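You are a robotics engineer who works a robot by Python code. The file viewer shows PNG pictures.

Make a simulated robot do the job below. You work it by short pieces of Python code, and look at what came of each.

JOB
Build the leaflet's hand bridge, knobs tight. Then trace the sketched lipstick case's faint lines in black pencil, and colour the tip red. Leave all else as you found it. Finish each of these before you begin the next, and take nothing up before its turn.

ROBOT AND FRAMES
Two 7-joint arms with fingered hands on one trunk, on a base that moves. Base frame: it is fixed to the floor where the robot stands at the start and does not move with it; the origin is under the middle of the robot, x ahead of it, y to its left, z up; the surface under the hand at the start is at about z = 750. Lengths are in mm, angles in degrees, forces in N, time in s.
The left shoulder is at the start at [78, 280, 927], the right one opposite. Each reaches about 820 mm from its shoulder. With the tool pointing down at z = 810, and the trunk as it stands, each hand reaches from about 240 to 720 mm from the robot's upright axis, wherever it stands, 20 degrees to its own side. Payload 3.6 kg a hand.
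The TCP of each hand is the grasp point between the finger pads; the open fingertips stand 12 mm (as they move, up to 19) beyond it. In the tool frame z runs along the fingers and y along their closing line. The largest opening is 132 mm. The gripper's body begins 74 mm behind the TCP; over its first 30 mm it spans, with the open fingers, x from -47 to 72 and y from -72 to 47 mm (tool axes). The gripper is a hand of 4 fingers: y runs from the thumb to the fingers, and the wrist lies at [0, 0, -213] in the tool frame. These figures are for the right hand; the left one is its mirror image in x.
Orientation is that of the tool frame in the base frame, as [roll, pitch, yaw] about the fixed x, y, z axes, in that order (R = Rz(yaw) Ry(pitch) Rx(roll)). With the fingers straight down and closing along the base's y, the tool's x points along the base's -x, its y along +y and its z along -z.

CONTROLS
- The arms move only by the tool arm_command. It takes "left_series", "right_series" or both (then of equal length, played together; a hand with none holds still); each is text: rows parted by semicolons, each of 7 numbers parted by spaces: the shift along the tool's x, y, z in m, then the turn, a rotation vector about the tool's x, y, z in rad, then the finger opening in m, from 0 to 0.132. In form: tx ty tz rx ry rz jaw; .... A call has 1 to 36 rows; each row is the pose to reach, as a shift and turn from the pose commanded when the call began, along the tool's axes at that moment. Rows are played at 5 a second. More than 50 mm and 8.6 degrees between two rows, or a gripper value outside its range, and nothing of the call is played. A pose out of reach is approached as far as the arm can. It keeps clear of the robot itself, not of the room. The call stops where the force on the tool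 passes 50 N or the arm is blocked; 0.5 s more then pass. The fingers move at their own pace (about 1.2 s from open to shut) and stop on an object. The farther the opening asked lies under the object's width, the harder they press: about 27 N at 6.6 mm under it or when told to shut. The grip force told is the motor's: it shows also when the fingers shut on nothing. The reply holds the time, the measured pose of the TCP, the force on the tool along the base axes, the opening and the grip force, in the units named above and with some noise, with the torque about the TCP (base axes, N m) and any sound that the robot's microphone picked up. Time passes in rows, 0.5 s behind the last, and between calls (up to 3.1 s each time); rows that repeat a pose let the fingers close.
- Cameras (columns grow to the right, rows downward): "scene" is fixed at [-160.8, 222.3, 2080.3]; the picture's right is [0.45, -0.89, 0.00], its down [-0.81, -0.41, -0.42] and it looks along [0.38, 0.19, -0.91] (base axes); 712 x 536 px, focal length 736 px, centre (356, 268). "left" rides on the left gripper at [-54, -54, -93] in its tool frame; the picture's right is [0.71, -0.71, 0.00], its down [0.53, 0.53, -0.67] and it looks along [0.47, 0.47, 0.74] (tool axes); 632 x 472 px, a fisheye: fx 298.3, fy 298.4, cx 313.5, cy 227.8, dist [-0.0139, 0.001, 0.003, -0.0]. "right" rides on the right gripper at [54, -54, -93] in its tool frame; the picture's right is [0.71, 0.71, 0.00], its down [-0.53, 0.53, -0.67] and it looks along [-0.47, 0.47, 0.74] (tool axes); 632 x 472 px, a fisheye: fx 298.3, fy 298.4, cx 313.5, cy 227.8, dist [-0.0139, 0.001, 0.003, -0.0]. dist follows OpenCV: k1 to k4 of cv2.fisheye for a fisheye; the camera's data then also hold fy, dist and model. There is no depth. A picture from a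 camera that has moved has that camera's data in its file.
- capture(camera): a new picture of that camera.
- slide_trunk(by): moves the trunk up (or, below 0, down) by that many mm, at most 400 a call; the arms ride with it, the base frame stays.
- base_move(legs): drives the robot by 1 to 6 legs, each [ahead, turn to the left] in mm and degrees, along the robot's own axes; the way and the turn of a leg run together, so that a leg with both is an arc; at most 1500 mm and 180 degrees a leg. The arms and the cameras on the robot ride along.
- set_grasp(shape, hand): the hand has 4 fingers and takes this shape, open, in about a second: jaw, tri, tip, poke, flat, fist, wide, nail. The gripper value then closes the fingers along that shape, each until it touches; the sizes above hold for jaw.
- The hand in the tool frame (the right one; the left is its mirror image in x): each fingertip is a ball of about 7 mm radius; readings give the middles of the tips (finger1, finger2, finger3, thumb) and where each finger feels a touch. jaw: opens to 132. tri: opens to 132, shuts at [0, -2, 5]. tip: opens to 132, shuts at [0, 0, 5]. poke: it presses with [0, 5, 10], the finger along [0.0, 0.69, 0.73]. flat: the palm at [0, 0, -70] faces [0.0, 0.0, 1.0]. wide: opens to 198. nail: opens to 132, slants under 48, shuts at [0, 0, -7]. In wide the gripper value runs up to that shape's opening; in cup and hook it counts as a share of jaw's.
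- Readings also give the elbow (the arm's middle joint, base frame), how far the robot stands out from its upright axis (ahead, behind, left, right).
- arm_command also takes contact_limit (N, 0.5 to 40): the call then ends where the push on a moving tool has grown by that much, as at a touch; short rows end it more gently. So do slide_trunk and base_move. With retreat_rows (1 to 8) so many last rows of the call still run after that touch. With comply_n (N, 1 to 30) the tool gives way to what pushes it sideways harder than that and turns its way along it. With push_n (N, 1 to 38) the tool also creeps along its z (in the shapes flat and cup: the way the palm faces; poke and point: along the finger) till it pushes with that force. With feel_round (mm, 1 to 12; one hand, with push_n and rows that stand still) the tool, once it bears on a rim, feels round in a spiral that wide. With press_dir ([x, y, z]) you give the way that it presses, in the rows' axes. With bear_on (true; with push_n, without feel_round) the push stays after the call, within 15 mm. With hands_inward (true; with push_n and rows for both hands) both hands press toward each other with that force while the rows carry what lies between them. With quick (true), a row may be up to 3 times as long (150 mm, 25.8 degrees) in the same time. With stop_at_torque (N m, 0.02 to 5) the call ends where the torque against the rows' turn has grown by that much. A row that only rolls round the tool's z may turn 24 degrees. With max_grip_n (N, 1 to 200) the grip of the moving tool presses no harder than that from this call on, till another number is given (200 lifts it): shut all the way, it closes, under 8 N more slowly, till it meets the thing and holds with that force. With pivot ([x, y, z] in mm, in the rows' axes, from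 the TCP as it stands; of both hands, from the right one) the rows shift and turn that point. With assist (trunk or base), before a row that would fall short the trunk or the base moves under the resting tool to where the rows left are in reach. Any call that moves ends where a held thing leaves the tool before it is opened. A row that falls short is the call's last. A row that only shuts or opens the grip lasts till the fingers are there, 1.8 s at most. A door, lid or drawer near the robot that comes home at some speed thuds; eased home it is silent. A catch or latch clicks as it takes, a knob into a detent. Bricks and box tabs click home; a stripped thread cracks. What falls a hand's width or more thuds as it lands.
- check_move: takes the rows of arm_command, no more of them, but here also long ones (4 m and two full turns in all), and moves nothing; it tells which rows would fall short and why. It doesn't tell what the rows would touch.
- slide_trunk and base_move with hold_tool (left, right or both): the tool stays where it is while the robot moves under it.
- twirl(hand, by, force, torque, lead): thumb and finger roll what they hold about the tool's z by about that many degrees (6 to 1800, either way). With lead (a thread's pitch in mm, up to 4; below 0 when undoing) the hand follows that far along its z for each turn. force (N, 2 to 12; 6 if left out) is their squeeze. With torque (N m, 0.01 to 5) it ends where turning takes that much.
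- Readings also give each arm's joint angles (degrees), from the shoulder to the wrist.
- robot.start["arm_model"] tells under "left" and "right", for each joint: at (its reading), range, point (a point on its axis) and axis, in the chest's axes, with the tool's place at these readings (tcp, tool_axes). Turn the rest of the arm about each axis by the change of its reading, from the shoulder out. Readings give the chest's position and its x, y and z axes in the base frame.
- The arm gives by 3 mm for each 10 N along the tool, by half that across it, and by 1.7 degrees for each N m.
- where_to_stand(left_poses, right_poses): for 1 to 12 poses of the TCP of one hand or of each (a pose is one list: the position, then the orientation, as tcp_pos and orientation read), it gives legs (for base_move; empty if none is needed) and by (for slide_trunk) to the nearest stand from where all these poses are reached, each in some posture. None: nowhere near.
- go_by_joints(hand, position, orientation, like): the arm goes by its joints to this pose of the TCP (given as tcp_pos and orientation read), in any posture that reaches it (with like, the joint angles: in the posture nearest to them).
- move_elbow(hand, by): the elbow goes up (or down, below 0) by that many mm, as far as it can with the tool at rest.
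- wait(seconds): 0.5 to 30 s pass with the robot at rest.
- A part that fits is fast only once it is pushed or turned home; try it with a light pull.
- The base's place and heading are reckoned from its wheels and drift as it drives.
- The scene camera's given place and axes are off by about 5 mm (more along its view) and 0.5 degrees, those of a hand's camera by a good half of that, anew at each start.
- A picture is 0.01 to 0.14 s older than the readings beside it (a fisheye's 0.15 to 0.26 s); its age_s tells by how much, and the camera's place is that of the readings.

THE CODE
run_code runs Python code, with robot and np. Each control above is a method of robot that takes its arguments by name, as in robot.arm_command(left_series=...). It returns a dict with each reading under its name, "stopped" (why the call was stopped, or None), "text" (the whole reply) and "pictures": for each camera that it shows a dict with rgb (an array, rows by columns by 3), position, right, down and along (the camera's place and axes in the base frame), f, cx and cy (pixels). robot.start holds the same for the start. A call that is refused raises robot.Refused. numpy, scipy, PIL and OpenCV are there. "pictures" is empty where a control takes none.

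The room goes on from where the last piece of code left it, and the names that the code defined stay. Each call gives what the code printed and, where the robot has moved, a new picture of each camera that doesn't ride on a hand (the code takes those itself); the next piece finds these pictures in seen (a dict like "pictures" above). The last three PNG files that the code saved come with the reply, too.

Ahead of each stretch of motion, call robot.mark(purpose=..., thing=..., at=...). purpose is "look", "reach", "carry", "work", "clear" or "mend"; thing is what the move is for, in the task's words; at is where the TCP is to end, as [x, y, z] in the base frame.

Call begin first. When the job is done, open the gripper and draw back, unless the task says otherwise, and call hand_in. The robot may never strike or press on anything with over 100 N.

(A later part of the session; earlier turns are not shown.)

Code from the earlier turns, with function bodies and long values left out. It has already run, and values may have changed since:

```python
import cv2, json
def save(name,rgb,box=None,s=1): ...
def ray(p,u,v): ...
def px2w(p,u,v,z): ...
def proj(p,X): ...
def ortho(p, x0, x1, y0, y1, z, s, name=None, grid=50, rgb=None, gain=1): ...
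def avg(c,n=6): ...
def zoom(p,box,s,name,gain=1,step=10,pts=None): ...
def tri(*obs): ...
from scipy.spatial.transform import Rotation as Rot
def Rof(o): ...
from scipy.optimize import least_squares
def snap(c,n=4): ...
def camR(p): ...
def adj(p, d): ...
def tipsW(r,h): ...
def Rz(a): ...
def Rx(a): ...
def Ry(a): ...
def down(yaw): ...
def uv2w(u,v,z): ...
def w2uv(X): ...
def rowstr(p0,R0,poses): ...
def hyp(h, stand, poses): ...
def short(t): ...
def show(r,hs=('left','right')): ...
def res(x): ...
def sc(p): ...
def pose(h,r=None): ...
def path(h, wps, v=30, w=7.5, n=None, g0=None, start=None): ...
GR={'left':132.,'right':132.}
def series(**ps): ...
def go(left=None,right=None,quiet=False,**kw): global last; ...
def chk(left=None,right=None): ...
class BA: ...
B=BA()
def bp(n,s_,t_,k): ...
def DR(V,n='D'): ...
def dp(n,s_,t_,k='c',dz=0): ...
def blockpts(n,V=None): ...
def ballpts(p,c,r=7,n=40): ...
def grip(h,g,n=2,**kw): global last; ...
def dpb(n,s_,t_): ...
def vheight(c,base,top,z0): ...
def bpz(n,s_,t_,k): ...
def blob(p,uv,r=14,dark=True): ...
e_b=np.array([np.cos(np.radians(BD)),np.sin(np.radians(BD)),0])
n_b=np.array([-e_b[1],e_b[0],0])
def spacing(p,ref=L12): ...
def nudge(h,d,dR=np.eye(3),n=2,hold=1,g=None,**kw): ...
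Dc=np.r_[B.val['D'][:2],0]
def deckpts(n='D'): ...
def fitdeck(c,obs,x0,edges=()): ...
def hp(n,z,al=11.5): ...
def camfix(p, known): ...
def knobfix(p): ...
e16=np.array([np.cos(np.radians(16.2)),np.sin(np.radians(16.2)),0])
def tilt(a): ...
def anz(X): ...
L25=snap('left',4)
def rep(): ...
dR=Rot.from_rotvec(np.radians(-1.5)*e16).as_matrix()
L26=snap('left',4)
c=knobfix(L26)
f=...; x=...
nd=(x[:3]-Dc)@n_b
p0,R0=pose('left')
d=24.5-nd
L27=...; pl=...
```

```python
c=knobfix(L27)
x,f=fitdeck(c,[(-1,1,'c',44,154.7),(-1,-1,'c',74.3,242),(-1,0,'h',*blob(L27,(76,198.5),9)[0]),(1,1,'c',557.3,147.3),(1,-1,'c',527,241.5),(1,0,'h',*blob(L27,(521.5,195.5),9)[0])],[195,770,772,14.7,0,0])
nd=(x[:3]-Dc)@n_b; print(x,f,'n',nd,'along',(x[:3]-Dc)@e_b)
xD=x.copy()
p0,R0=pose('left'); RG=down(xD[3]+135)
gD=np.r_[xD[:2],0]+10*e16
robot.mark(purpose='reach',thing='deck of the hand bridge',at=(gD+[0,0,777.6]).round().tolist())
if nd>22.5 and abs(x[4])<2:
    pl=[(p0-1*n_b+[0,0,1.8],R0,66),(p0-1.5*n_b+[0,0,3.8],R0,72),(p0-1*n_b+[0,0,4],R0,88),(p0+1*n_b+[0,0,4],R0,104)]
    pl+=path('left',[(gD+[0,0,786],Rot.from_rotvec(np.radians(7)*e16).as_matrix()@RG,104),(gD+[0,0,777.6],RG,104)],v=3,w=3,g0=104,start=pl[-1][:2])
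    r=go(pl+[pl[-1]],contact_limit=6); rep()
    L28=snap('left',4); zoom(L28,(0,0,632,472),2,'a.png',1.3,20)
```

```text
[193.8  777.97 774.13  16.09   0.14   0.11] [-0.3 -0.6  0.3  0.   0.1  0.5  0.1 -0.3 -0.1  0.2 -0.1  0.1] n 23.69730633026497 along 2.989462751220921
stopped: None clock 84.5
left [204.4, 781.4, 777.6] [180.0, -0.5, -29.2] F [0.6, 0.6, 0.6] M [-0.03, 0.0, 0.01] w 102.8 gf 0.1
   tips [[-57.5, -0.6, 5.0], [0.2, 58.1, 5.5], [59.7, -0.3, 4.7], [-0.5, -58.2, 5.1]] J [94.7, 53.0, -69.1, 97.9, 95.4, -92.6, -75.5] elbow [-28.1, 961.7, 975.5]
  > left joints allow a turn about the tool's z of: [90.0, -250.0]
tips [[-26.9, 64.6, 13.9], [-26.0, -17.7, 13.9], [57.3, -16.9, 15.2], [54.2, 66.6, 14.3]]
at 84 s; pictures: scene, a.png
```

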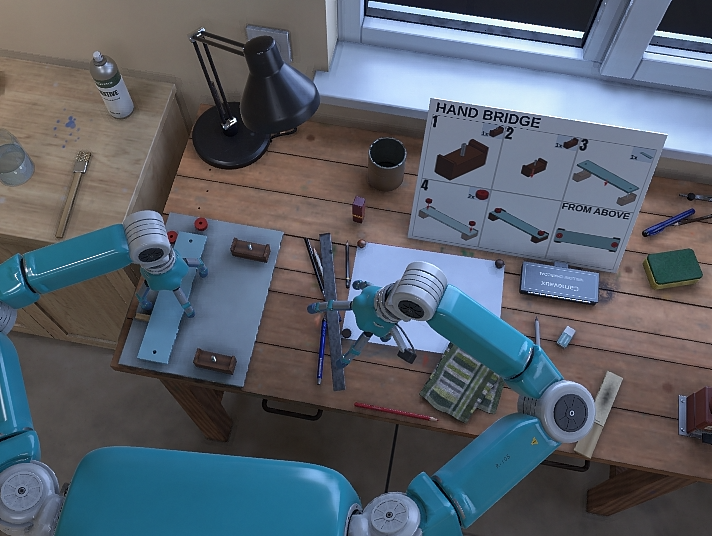

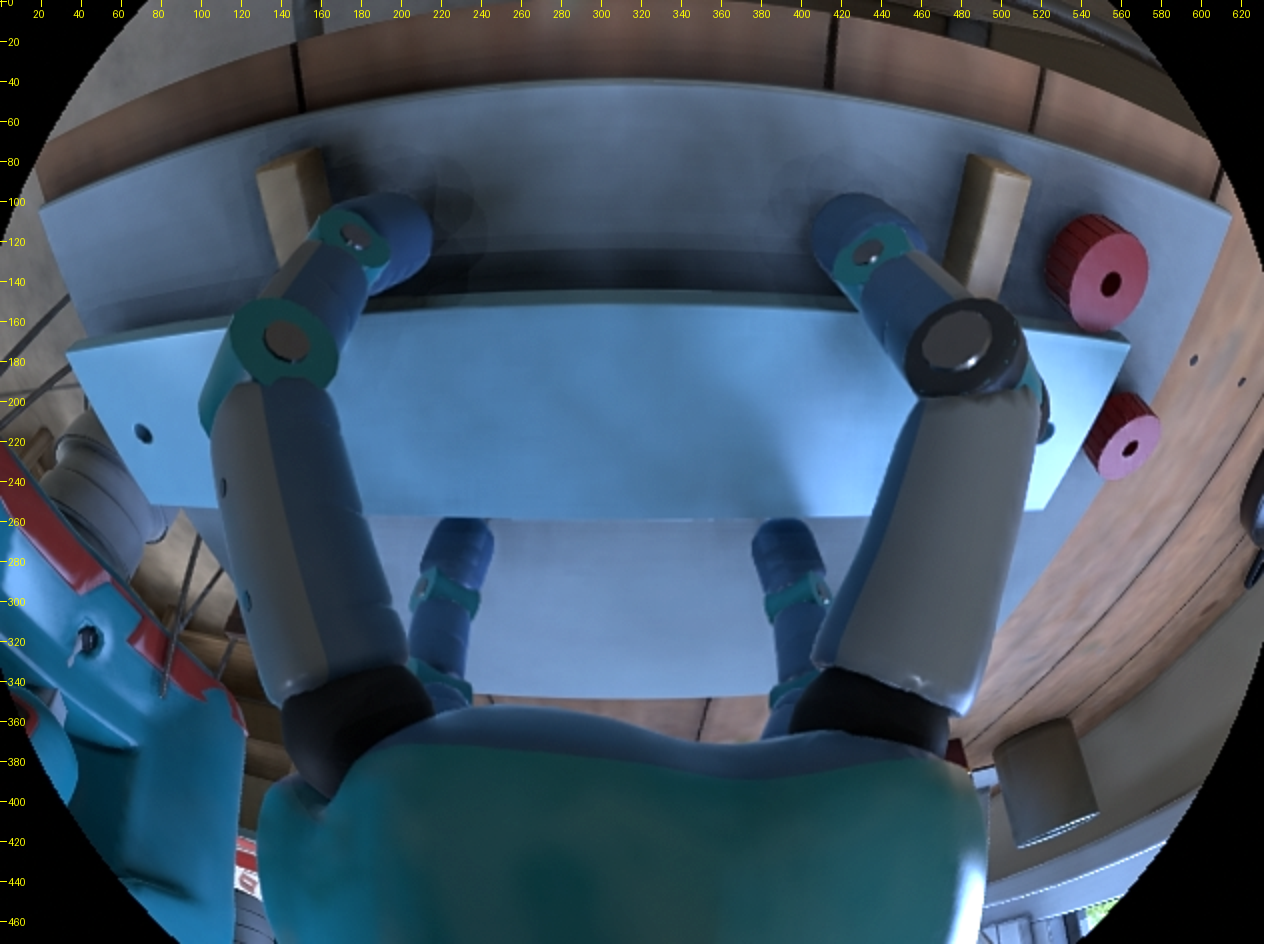

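```python
r=grip('left',76,3,max_grip_n=14); rep()
L29=snap('left',6); zoom(L29,(0,0,632,472),2,'a.png',1.3,20)
```

```text
stopped: None clock 85.8
left [204.4, 781.3, 777.3] [180.0, -0.4, -29.3] F [-0.1, -1.0, 0.6] M [0.05, -0.07, -0.01] w 80.8 gf 14.4
   tips [[-47.4, 0.4, 5.0], [0.6, 45.9, 5.5], [46.1, -0.4, 4.7], [0.6, -47.2, 6.4]] J [94.8, 53.0, -69.1, 97.9, 95.4, -92.6, -75.5] elbow [-28.1, 961.7, 975.5]
  > left joints allow a turn about the tool's z of: [90.0, -250.0]
tips [[-20.2, 56.9, 13.8], [-17.4, -9.2, 13.6], [47.5, -7.5, 14.7], [47.4, 57.7, 12.7]]
touch [[-19.26  52.7   14.39]]
touch [[-18.28  -4.29  13.38]]
touch [[46.96 -2.82 15.1 ]]
touch [[48.11 54.76 12.92]]
at 86 s; pictures: scene, a.png
```

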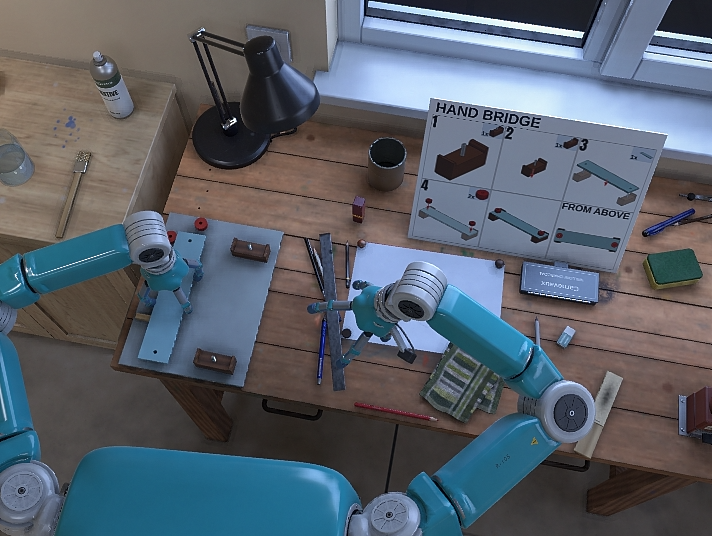

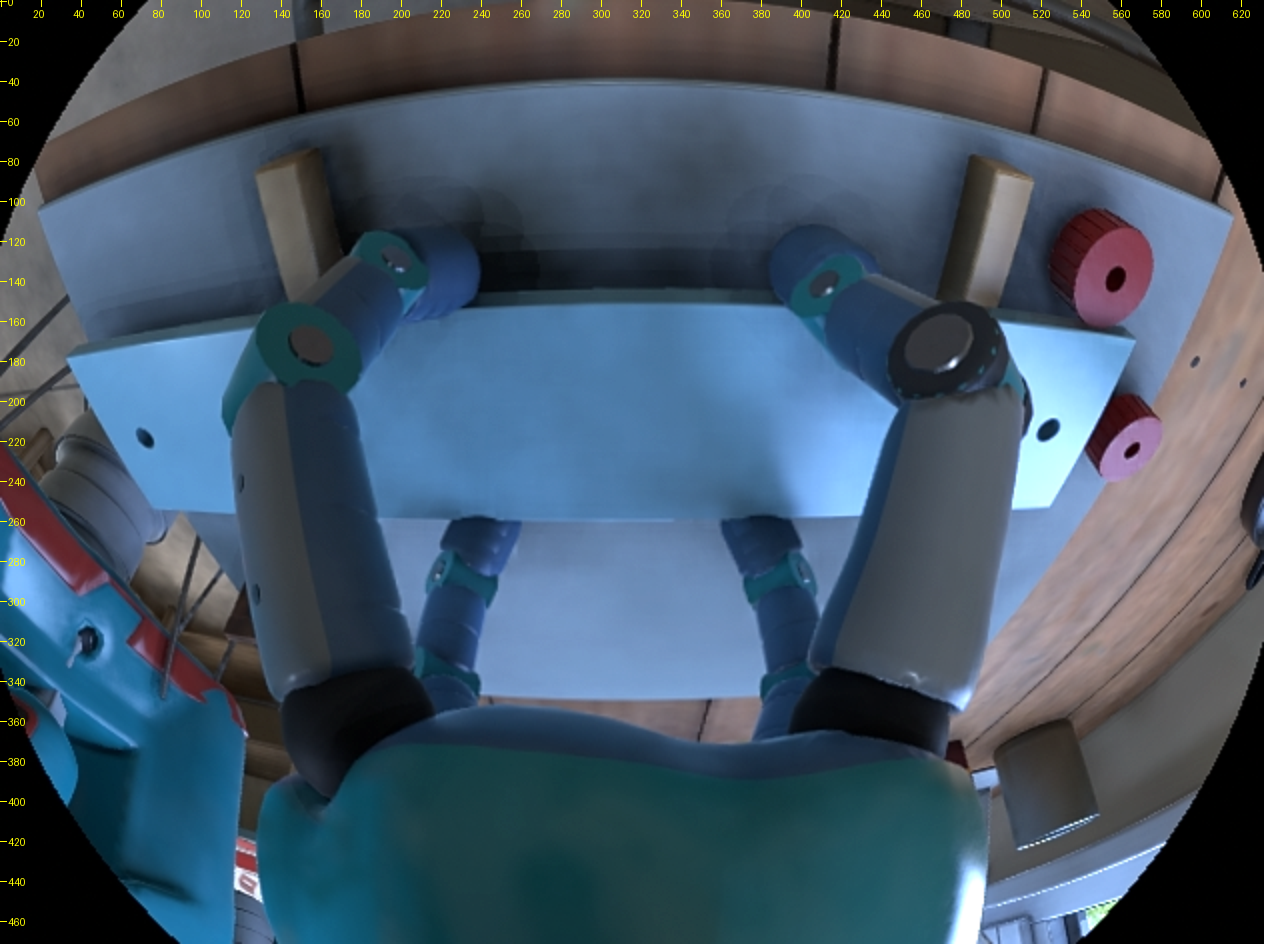

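```python
c0=adj(L29,B.val['cam_L'])
def deckobs(p,cs):
    o=[(-1,1,'c',*cs[0]),(-1,-1,'c',*cs[1]),(1,1,'c',*cs[2]),(1,-1,'c',*cs[3]),(-1,0,'h',*blob(p,cs[4],9)[0]),(1,0,'h',*blob(p,cs[5],8)[0])]; return o
CS29=[(33,178.7),(76.7,254),(567.3,169.7),(524.5,253),(72,218.5),(523.5,214.7)]
c=camfix(L29,[(B.val['K1'],blob(L29,(565.5,224.5),7)[0]),(B.val['nail0'],blob(L29,(597.3,180.3),6)[0]),(B.val['nail2'],blob(L29,(620.7,191),5)[0]),(B.val['matNL'],(19,105.5))])
x,f=fitdeck(c,deckobs(L29,CS29),xD); print(x,f); xD=x.copy()
K2n=px2w(c,*blob(L29,(557.3,139),10)[0],B.val['K2'][2]); print('K2 now',K2n,B.val['K2'])
SA=np.r_[B.val['A1'][:2],0]; SB=np.r_[B.val['B3'][:2],0]; SM=(SA+SB)/2; SD=np.degrees(np.arctan2(*(SA-SB)[[1,0]])); print(SA,SB,SM,SD,np.linalg.norm(SA-SB))
p0,R0=pose('left')
Rd=Rz(xD[3])@Ry(xD[5])@Rx(xD[4]); dR=Rz(SD)@Rd.T
ztop=758.2+42.2+5+4.9
tg=SM+[0,0,ztop]+dR@(p0-xD[:3]); Rt=dR@R0
robot.mark(purpose='carry',thing='deck of the hand bridge',at=(tg-[0,0,25]).round().tolist())
pl=path('left',[(p0+[0,0,14]-2*n_b,R0,76),(p0+[0,0,39]-22*n_b,Rz(-0.5)@R0,76),(tg+[0,0,4]+22*n_b,Rt,76),(tg,Rt,76)],v=13)
chk(pl)
r=go(pl+[pl[-1]]); rep(); print(tg)
L30=snap('left',8); zoom(L30,(0,0,632,472),2,'a.png',1.3,20)
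```

```text
[192.33 779.61 775.07  16.58  -0.21  -0.04] [-0.3 -0.3  0.1  0.3  0.4 -0.3 -0.4  0.1  0.3  0.1 -0.2  0.2]
K2 now [297.46 854.75 772.21] [298.62 851.51 772.21]
[343.36 694.86   0.  ] [114.73 636.81   0.  ] [229.05 665.84   0.  ] 14.245757081901646 235.88779378583223
[13] every row is in reach
stopped: None clock 89.1
left [240.5, 666.8, 813.7] [179.7, 0.0, -31.2] F [-0.6, -0.5, -1.2] M [0.03, -0.03, 0.01] w 80.9 gf 13.9
   tips [[-45.7, 0.3, 4.4], [0.6, 45.9, 5.5], [46.1, -0.4, 4.7], [0.6, -47.2, 6.4]] J [104.9, 35.3, -70.2, 85.9, 98.6, -95.1, -69.3] elbow [39.9, 876.3, 997.3]
  > left joints allow a turn about the tool's z of: [100.0, -270.0]
tips [[-12.1, -63.1, 51.1], [-12.7, -128.1, 50.2], [52.2, -128.5, 50.8], [54.2, -63.3, 48.9]]
touch [[-12.67 -66.26  50.62]]
touch [[ -13.52 -123.46   50.53]]
touch [[  51.18 -124.15   50.09]]
touch [[ 54.   -67.12  50.07]]
[241.18 667.03 812.51]
at 89 s; pictures: scene, a.png
```

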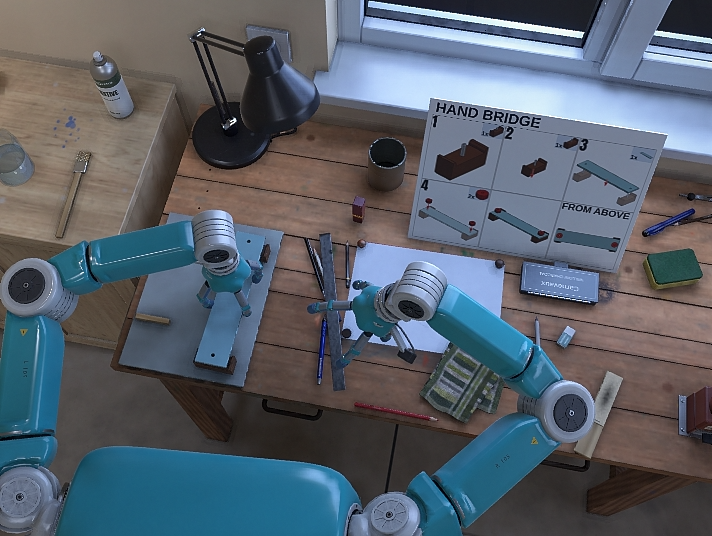

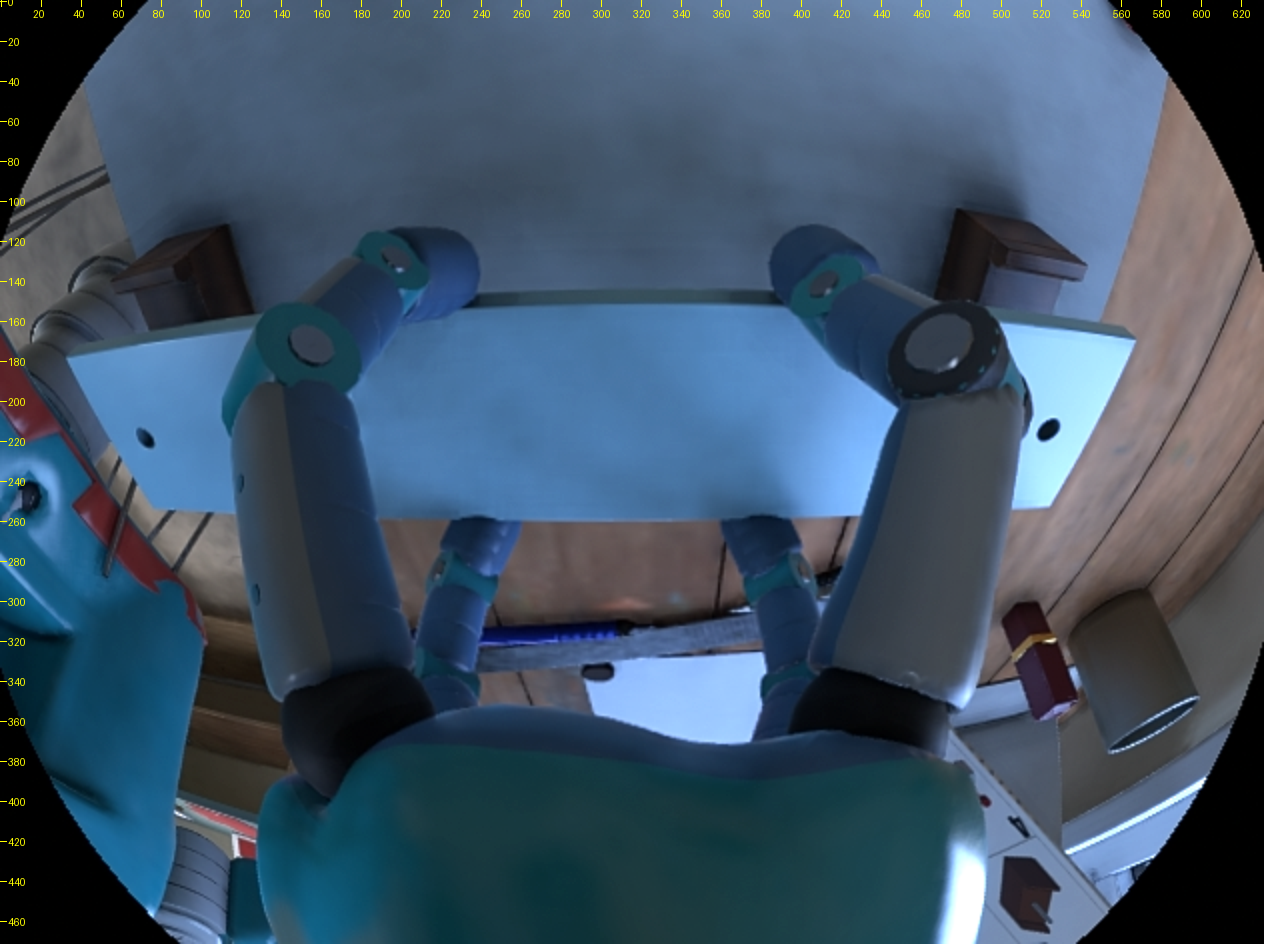

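```python
c0=adj(L30,B.val['cam_L'])
P_=proj(c0,np.r_[blockpts('A1'),blockpts('B3')])
zoom(L30,(45,100,135,175),12,'a.png',2.6,5,P_)
zoom(L30,(460,92,550,167),12,'b.png',2.6,5,P_)
R3=snap('right',6); zoom(R3,(260,130,480,300),5,'c.png',1.3,10)
print(blob(L30,(72,218.5),9),blob(L29,(72,218.5),9),blob(L30,(523.5,214.7),8),blob(L29,(523.5,214.7),8))
```

```text
(array([ 72.36, 218.76]), 6.4223581949869795, 11.796170552571615) (array([ 72.15, 218.7 ]), 6.464800516764323, 11.598749796549479) (array([523.78, 214.53]), 8.844533284505209, 14.07229232788086) (array([523.73, 214.58]), 8.70237922668457, 14.163172403971354)
at 89 s; pictures: a.png, b.png, c.png
```

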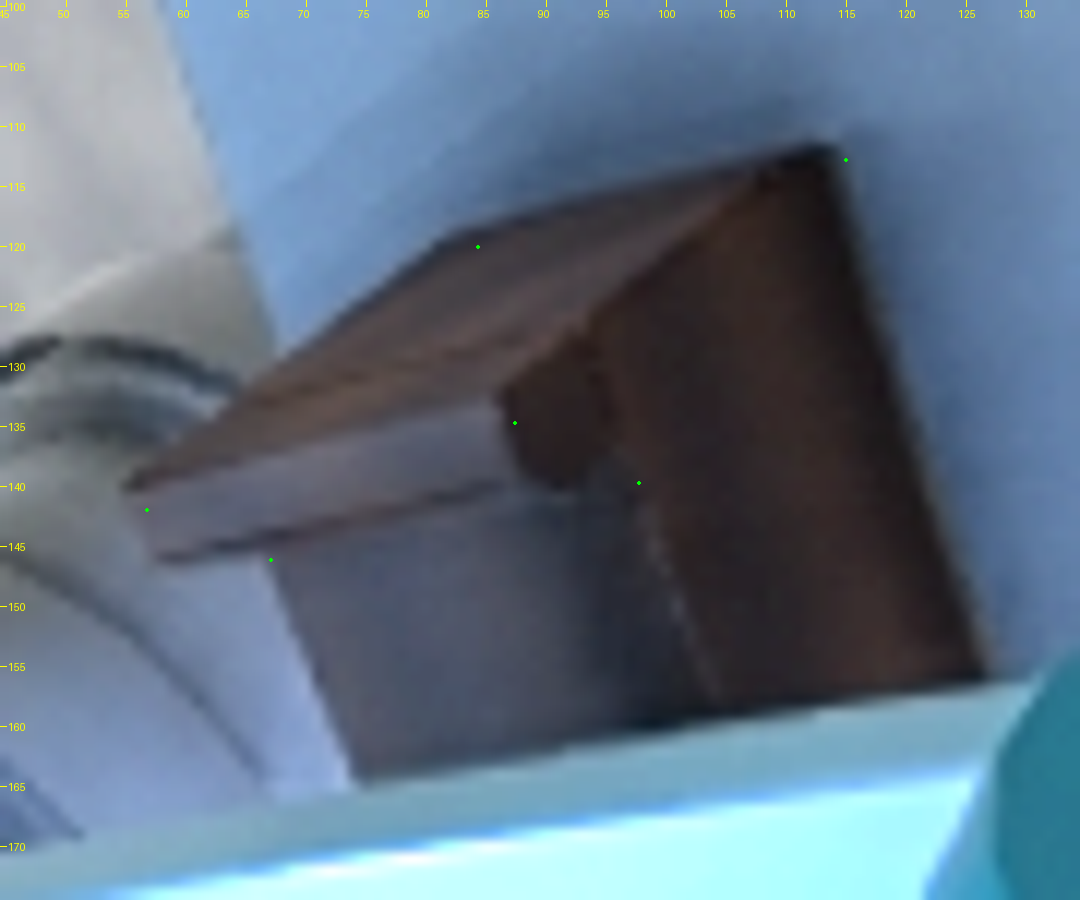

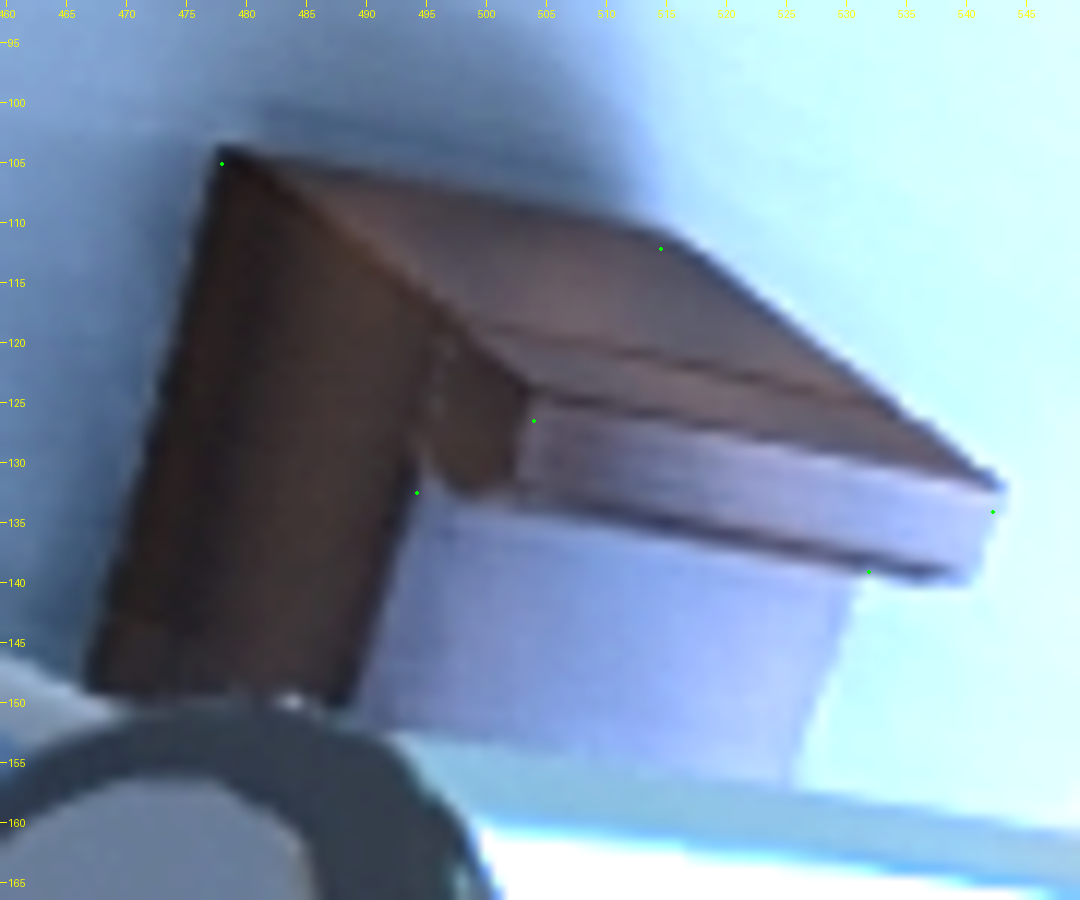

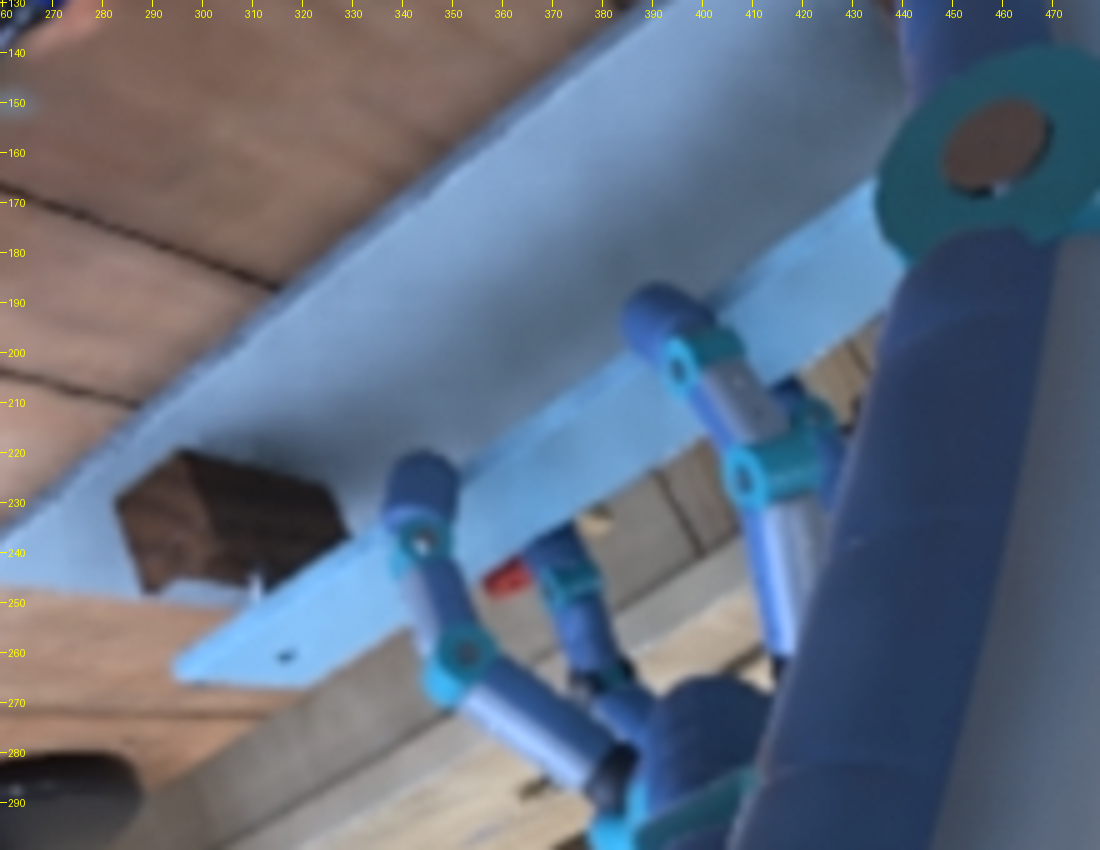

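```python
def holes_vs_studs(p,cb,ca,CS,xd0):
    keys=[(1,-1,'bot'),(1,1,'bot'),(1,-1,'lip'),(1,1,'lip')]
    k=[(bp('B3',*kk)(B.val),uv) for kk,uv in zip(keys,cb) if uv]+[(bp('A1',*kk)(B.val),uv) for kk,uv in zip(keys,ca) if uv]
    c0=adj(p,B.val['cam_L'])
    def res(d):
        c=adj(c0,d); return np.concatenate([(proj(c,X)-np.array(uv))/0.5 for X,uv in k]+[d[:3]/1.5,d[3:]/0.002])
    s=least_squares(res,np.zeros(6)); c=adj(c0,s.x); print('cam shift',c['position']-c0['position'],'res',(s.fun[:-6]*.5).round(1))
    x,f=fitdeck(c,deckobs(p,CS),xd0); R=Rz(x[3])@Ry(x[5])@Rx(x[4]); hh=B.val['ddim'][2]; print('deck',x,f)
    es=(SA-SB)/np.linalg.norm(SA-SB); ns=np.array([-es[1],es[0],0]); out=[]
    for S_,s_ in((SA,1),(SB,-1)):
        H=x[:3]+R@np.array([s_*hh,0,-4.9]); out.append([(H-S_)@es,(H-S_)@ns,H[2]-758.2])
    out=np.array(out); print('far / near hole: along, across, underside height\n',out); return x,out,es,ns
x30,o30,es,ns=holes_vs_studs(L30,[(114,111),(82.3,118.8),(85.8,132.6),(54.3,140)],[(515.3,110.3),(477.8,103.3),(543.7,132),(503.7,124.3)],CS29,[229,666,810,14.2,0,0])
```

```text
cam shift [ 0.86 -1.28 -0.47] res [-0.7  0.   0.4 -0.4 -0.3  0.2  0.6  0.2 -0.3  0.1  0.4 -0.2 -0.8  0.1  0.7 -0. ]
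deck [229.94 664.58 810.62  14.56  -0.01   0.22] [-0.2 -0.3  0.2  0.3  0.4 -0.3 -0.4  0.1  0.2  0.  -0.2  0.2]
far / near hole: along, across, underside height
 [[ 0.69 -0.8  47.07]
 [ 0.39 -2.09 47.98]]
at 89 s; pictures: none, as the robot has not moved
```

```python
m=o30.mean(0); dy=-np.degrees((o30[0,1]-o30[1,1])/236)
r=nudge('left',-m[0]*es-m[1]*ns+[0,0,-3],Rz(dy),n=3,hold=2)
L31=snap('left',8)
def track(pa,pb,pts,r=7):
    # follow marked corners from picture pa to pb
    ga=cv2.GaussianBlur(np.log(pa['rgb'].astype(np.float32).mean(2)+10),(0,0),0.7); gb=cv2.GaussianBlur(np.log(pb['rgb'].astype(np.float32).mean(2)+10),(0,0),0.7)
    f=lambda g:np.clip((g-2.5)*80,0,255).astype(np.uint8)
    q,s,e=cv2.calcOpticalFlowPyrLK(f(ga),f(gb),np.array(pts,np.float32).reshape(-1,1,2),None,winSize=(2*r+1,2*r+1),maxLevel=2)
    return [tuple(a) for a in q.reshape(-1,2).astype(float)]
cb=[(114,111),(82.3,118.8),(85.8,132.6),(54.3,140)]; ca=[(515.3,110.3),(477.8,103.3),(543.7,132),(503.7,124.3)]
cb1=track(L30,L31,cb); ca1=track(L30,L31,ca)
zoom(L31,(45,100,135,175),12,'a.png',2.6,5,cb1)
zoom(L31,(460,92,550,167),12,'b.png',2.6,5,ca1)
x31,o31,es,ns=holes_vs_studs(L31,cb1,ca1,CS29,x30)
```

```text
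stopped: None clock 90.6
left [239.5, 667.7, 809.7] [179.8, 0.0, -31.7] F [-0.9, -0.1, -1.1] M [-0.02, 0.0, 0.01] w 80.9 gf 14.2
   tips [[-45.7, 0.3, 4.4], [0.6, 45.9, 5.5], [46.1, -0.4, 4.7], [0.6, -47.2, 6.4]] J [104.5, 35.4, -70.3, 86.3, 98.3, -94.9, -69.7] elbow [39.8, 875.2, 997.5]
  > left joints allow a turn about the tool's z of: [100.0, -270.0]
cam shift [-0.89 -0.13 -2.03] res [ 0.5 -0.5  0.4 -0.4  0.9 -0.5 -1.6  1.9  1.7  1.2  1.5  0.4  0.5  1.  -3.4 -2.8]
deck [228.06 665.36 807.15  14.19  -0.17   0.16] [-0.2 -0.3  0.2  0.3  0.4 -0.3 -0.4  0.1  0.2  0.  -0.2  0.2]
far / near hole: along, across, underside height
 [[-0.93 -0.34 43.72]
 [-1.24 -0.12 44.39]]
at 91 s; pictures: scene, a.png, b.png
```

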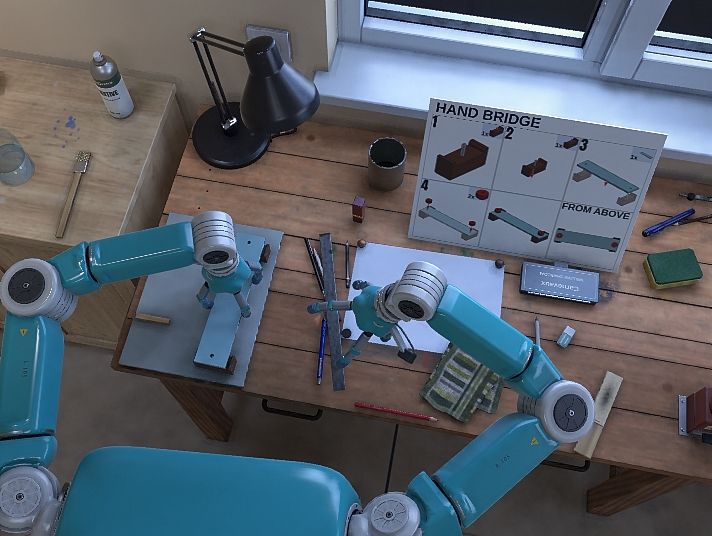

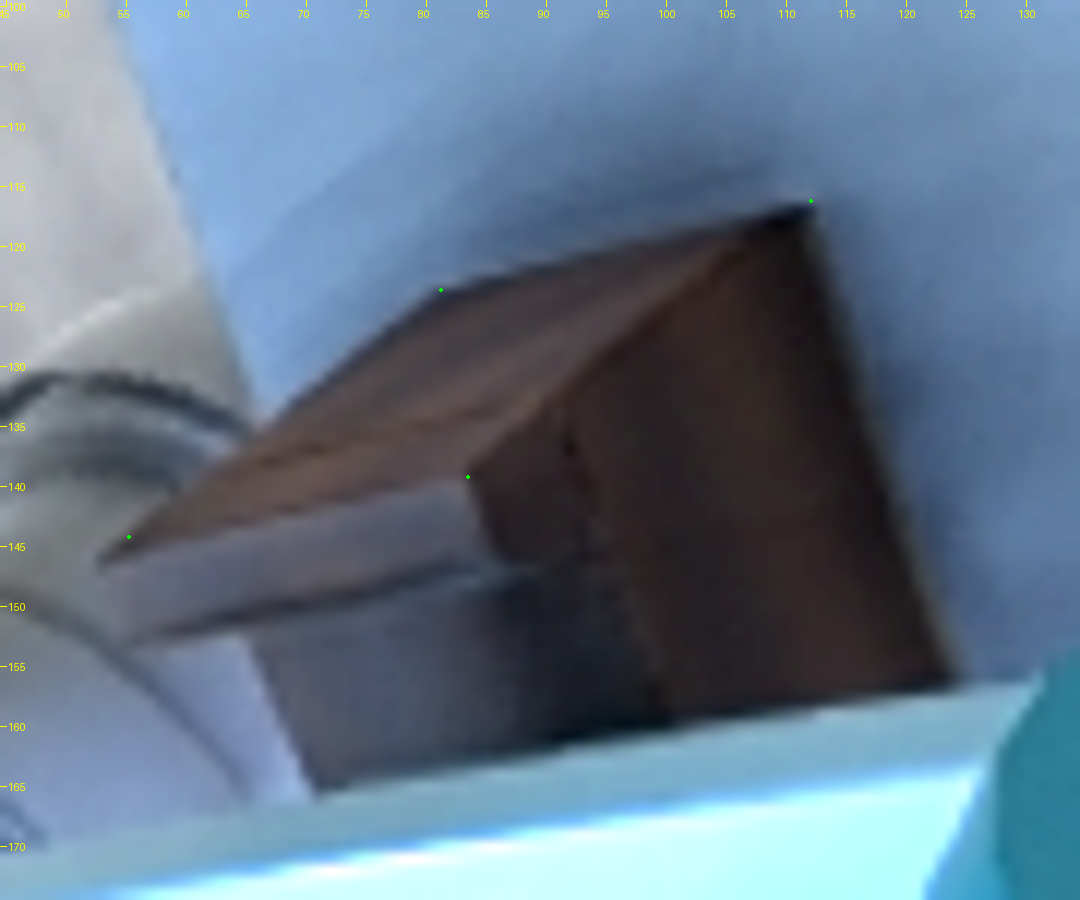

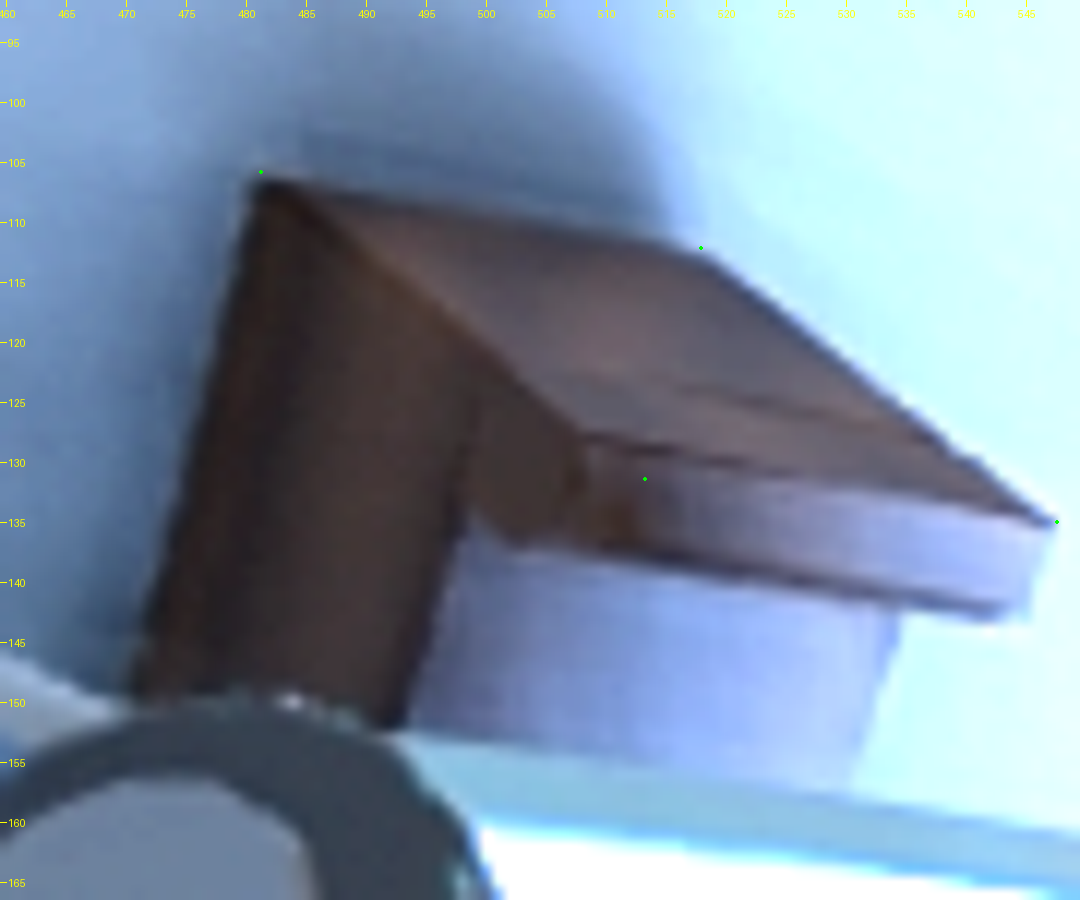

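```python
cb1=[(112.2,116.2),(80.6,123.7),(83.5,139.2),(51.8,146.5)]; ca1=[(518.3,112.4),(480.6,105.8),(547.8,135),(508,127.6)]
x31,o31,es,ns=holes_vs_studs(L31,cb1,ca1,CS29,x30)
```

```text
cam shift [ 0.34 -0.02 -1.93] res [-0.9 -0.1  0.2 -0.  -0.3 -0.1  1.   0.1  0.   0.1  0.7 -0.3 -0.9  0.1  0.3  0.1]
deck [229.09 665.5  807.21  14.08  -0.14   0.18] [-0.2 -0.3  0.2  0.3  0.4 -0.3 -0.4  0.1  0.2  0.  -0.2  0.2]
far / near hole: along, across, underside height
 [[ 0.09 -0.69 43.74]
 [-0.21 -0.01 44.48]]
at 91 s; pictures: none, as the robot has not moved
```

```python
p0,R0=pose('left'); z31=p0[2]
pl=[(p0+0.3*ns+[0,0,-d],R0,76) for d in (1,2.2,3.4,4.6,6,8,10.5,13,15,16.5,18,19.5,20.7,21.8,22.8,23.6)]
r=go(pl,contact_limit=3.5); print('went down',z31-pose('left')[0][2]); rep()
L32=snap('left',6); zoom(L32,(0,100,632,330),2.2,'a.png',1.4,20)
R4=snap('right',6); zoom(R4,(260,130,480,300),5,'c.png',1.3,10)
```

```text
stopped: stopped in row 16 (left hand): the force on the tool changed by as much as was asked; the commanded pose now lies on the row's line, as far along as the tool got clock 94.5
left [241.1, 668.7, 788.8] [179.9, 0.0, -31.7] F [0.0, 0.6, 0.0] M [0.01, -0.04, 0.03] w 80.8 gf 14.2
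   tips [[-45.7, 0.3, 4.4], [0.6, 45.9, 5.5], [46.1, -0.4, 4.7], [0.6, -47.2, 6.4]] J [102.4, 35.1, -71.1, 87.2, 96.4, -93.3, -69.4] elbow [40.2, 878.8, 980.8]
  > left joints allow a turn about the tool's z of: [100.0, -240.0]
  > stopped in row 16 (left hand): the force on the tool changed by as much as was asked; the commanded pose now lies on the row's line, as far along as the tool got
went down 20.90000000000009
tips [[-10.8, -61.1, 26.2], [-11.9, -126.1, 25.2], [53.0, -127.1, 25.9], [55.6, -61.9, 24.1]]
touch [[-12.41 -64.89  25.31]]
touch [[ -12.62 -121.68   24.98]]
touch [[  52.24 -121.67   25.99]]
touch [[ 55.13 -65.08  23.72]]
at 94 s; pictures: scene, a.png, c.png
```

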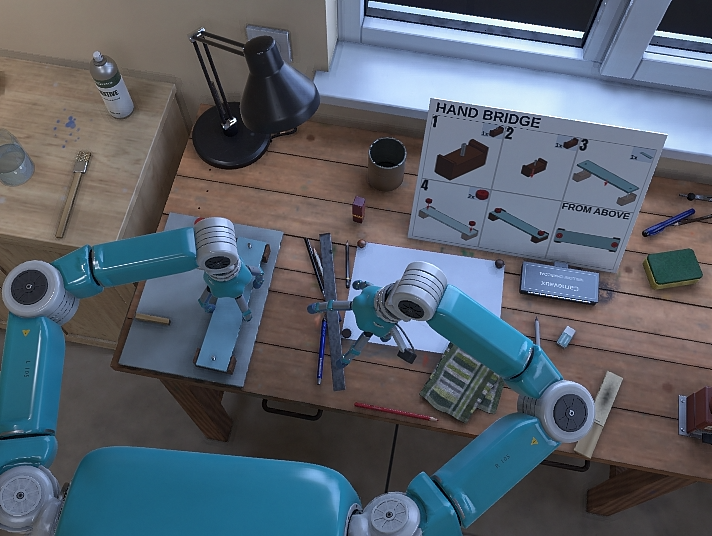

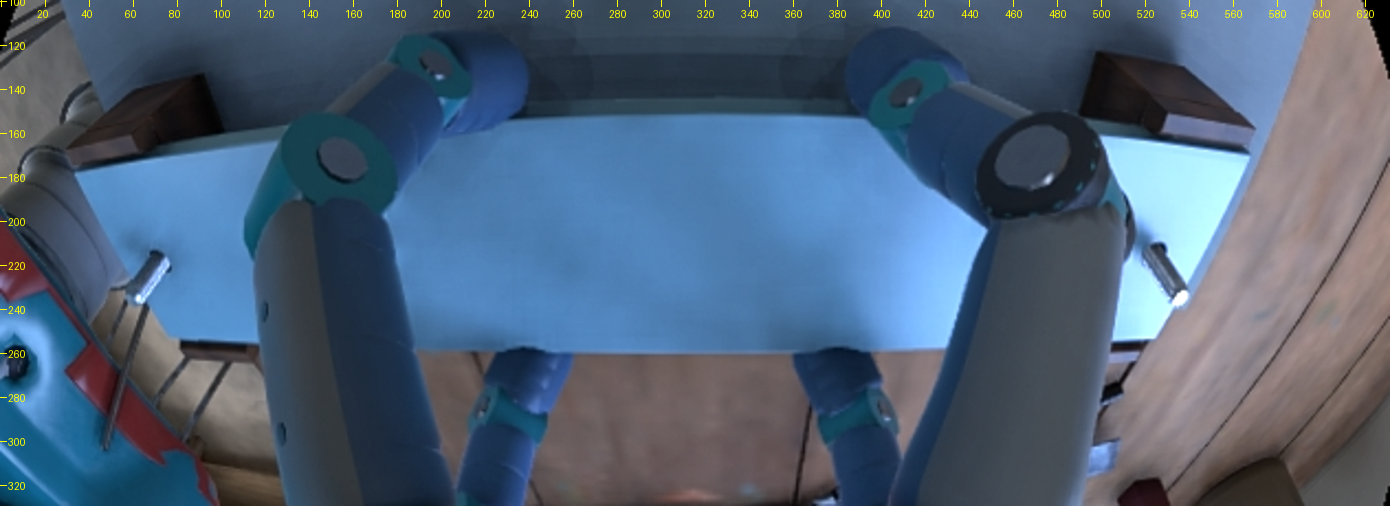

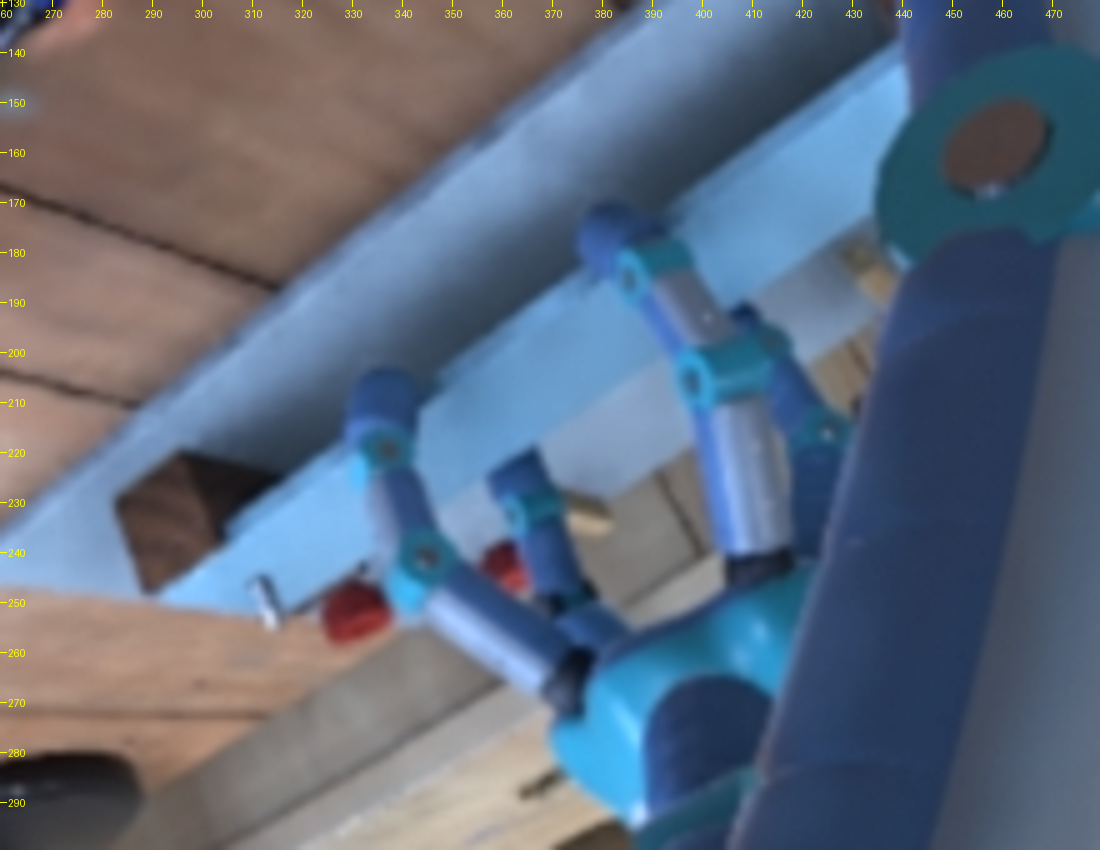

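```python
robot.mark(purpose='clear',thing='deck of the hand bridge',at=[245,675,822])
r=robot.set_grasp(shape='tip',hand='left'); last=r; GR['left']=132
L33=snap('left',4)
K1=B.val['K1'].copy(); RK=down(-75.8)
robot.mark(purpose='reach',thing='first knob',at=[round(K1[0]),round(K1[1]),774])
p0,R0=pose('left')
pl=path('left',[(p0+[2,4,30],R0,120),(np.array([290,745,835]),down(-145),75),(np.array([K1[0],K1[1],808]),RK,42)],v=24)
chk(pl)
r=go(pl+[pl[-1]]); rep()
L34=snap('left',6); c=adj(L34,B.val['cam_L'])
zoom(L34,(0,0,632,472),2,'a.png',1.4,20,proj(c,[K1,K2n,SA+[0,0,800.3]]))
zoom(L33,(0,100,632,330),2.2,'b.png',1.4,20)
```

```text
[21] every row is in reach
stopped: None clock 100.3
left [350.0, 817.7, 807.6] [179.7, 0.0, 103.9] F [-0.8, -0.8, -0.5] M [0.01, -0.01, -0.02] w 39.3 gf 0.0
   tips [[-96.4, 0.3, -8.4], [0.2, 26.9, 4.7], [95.3, 0.3, -9.3], [-0.4, -27.9, 6.1]] J [106.7, 27.0, -75.8, 35.1, 96.0, -95.5, 23.1] elbow [62.0, 834.1, 991.6]
  > left joints allow a turn about the tool's z of: [190.0, -150.0]
tips [[163.0, -74.0, 57.8], [191.1, 22.2, 44.8], [165.8, 117.7, 58.7], [136.3, 22.4, 43.2]]
at 100 s; pictures: scene, a.png, b.png
```

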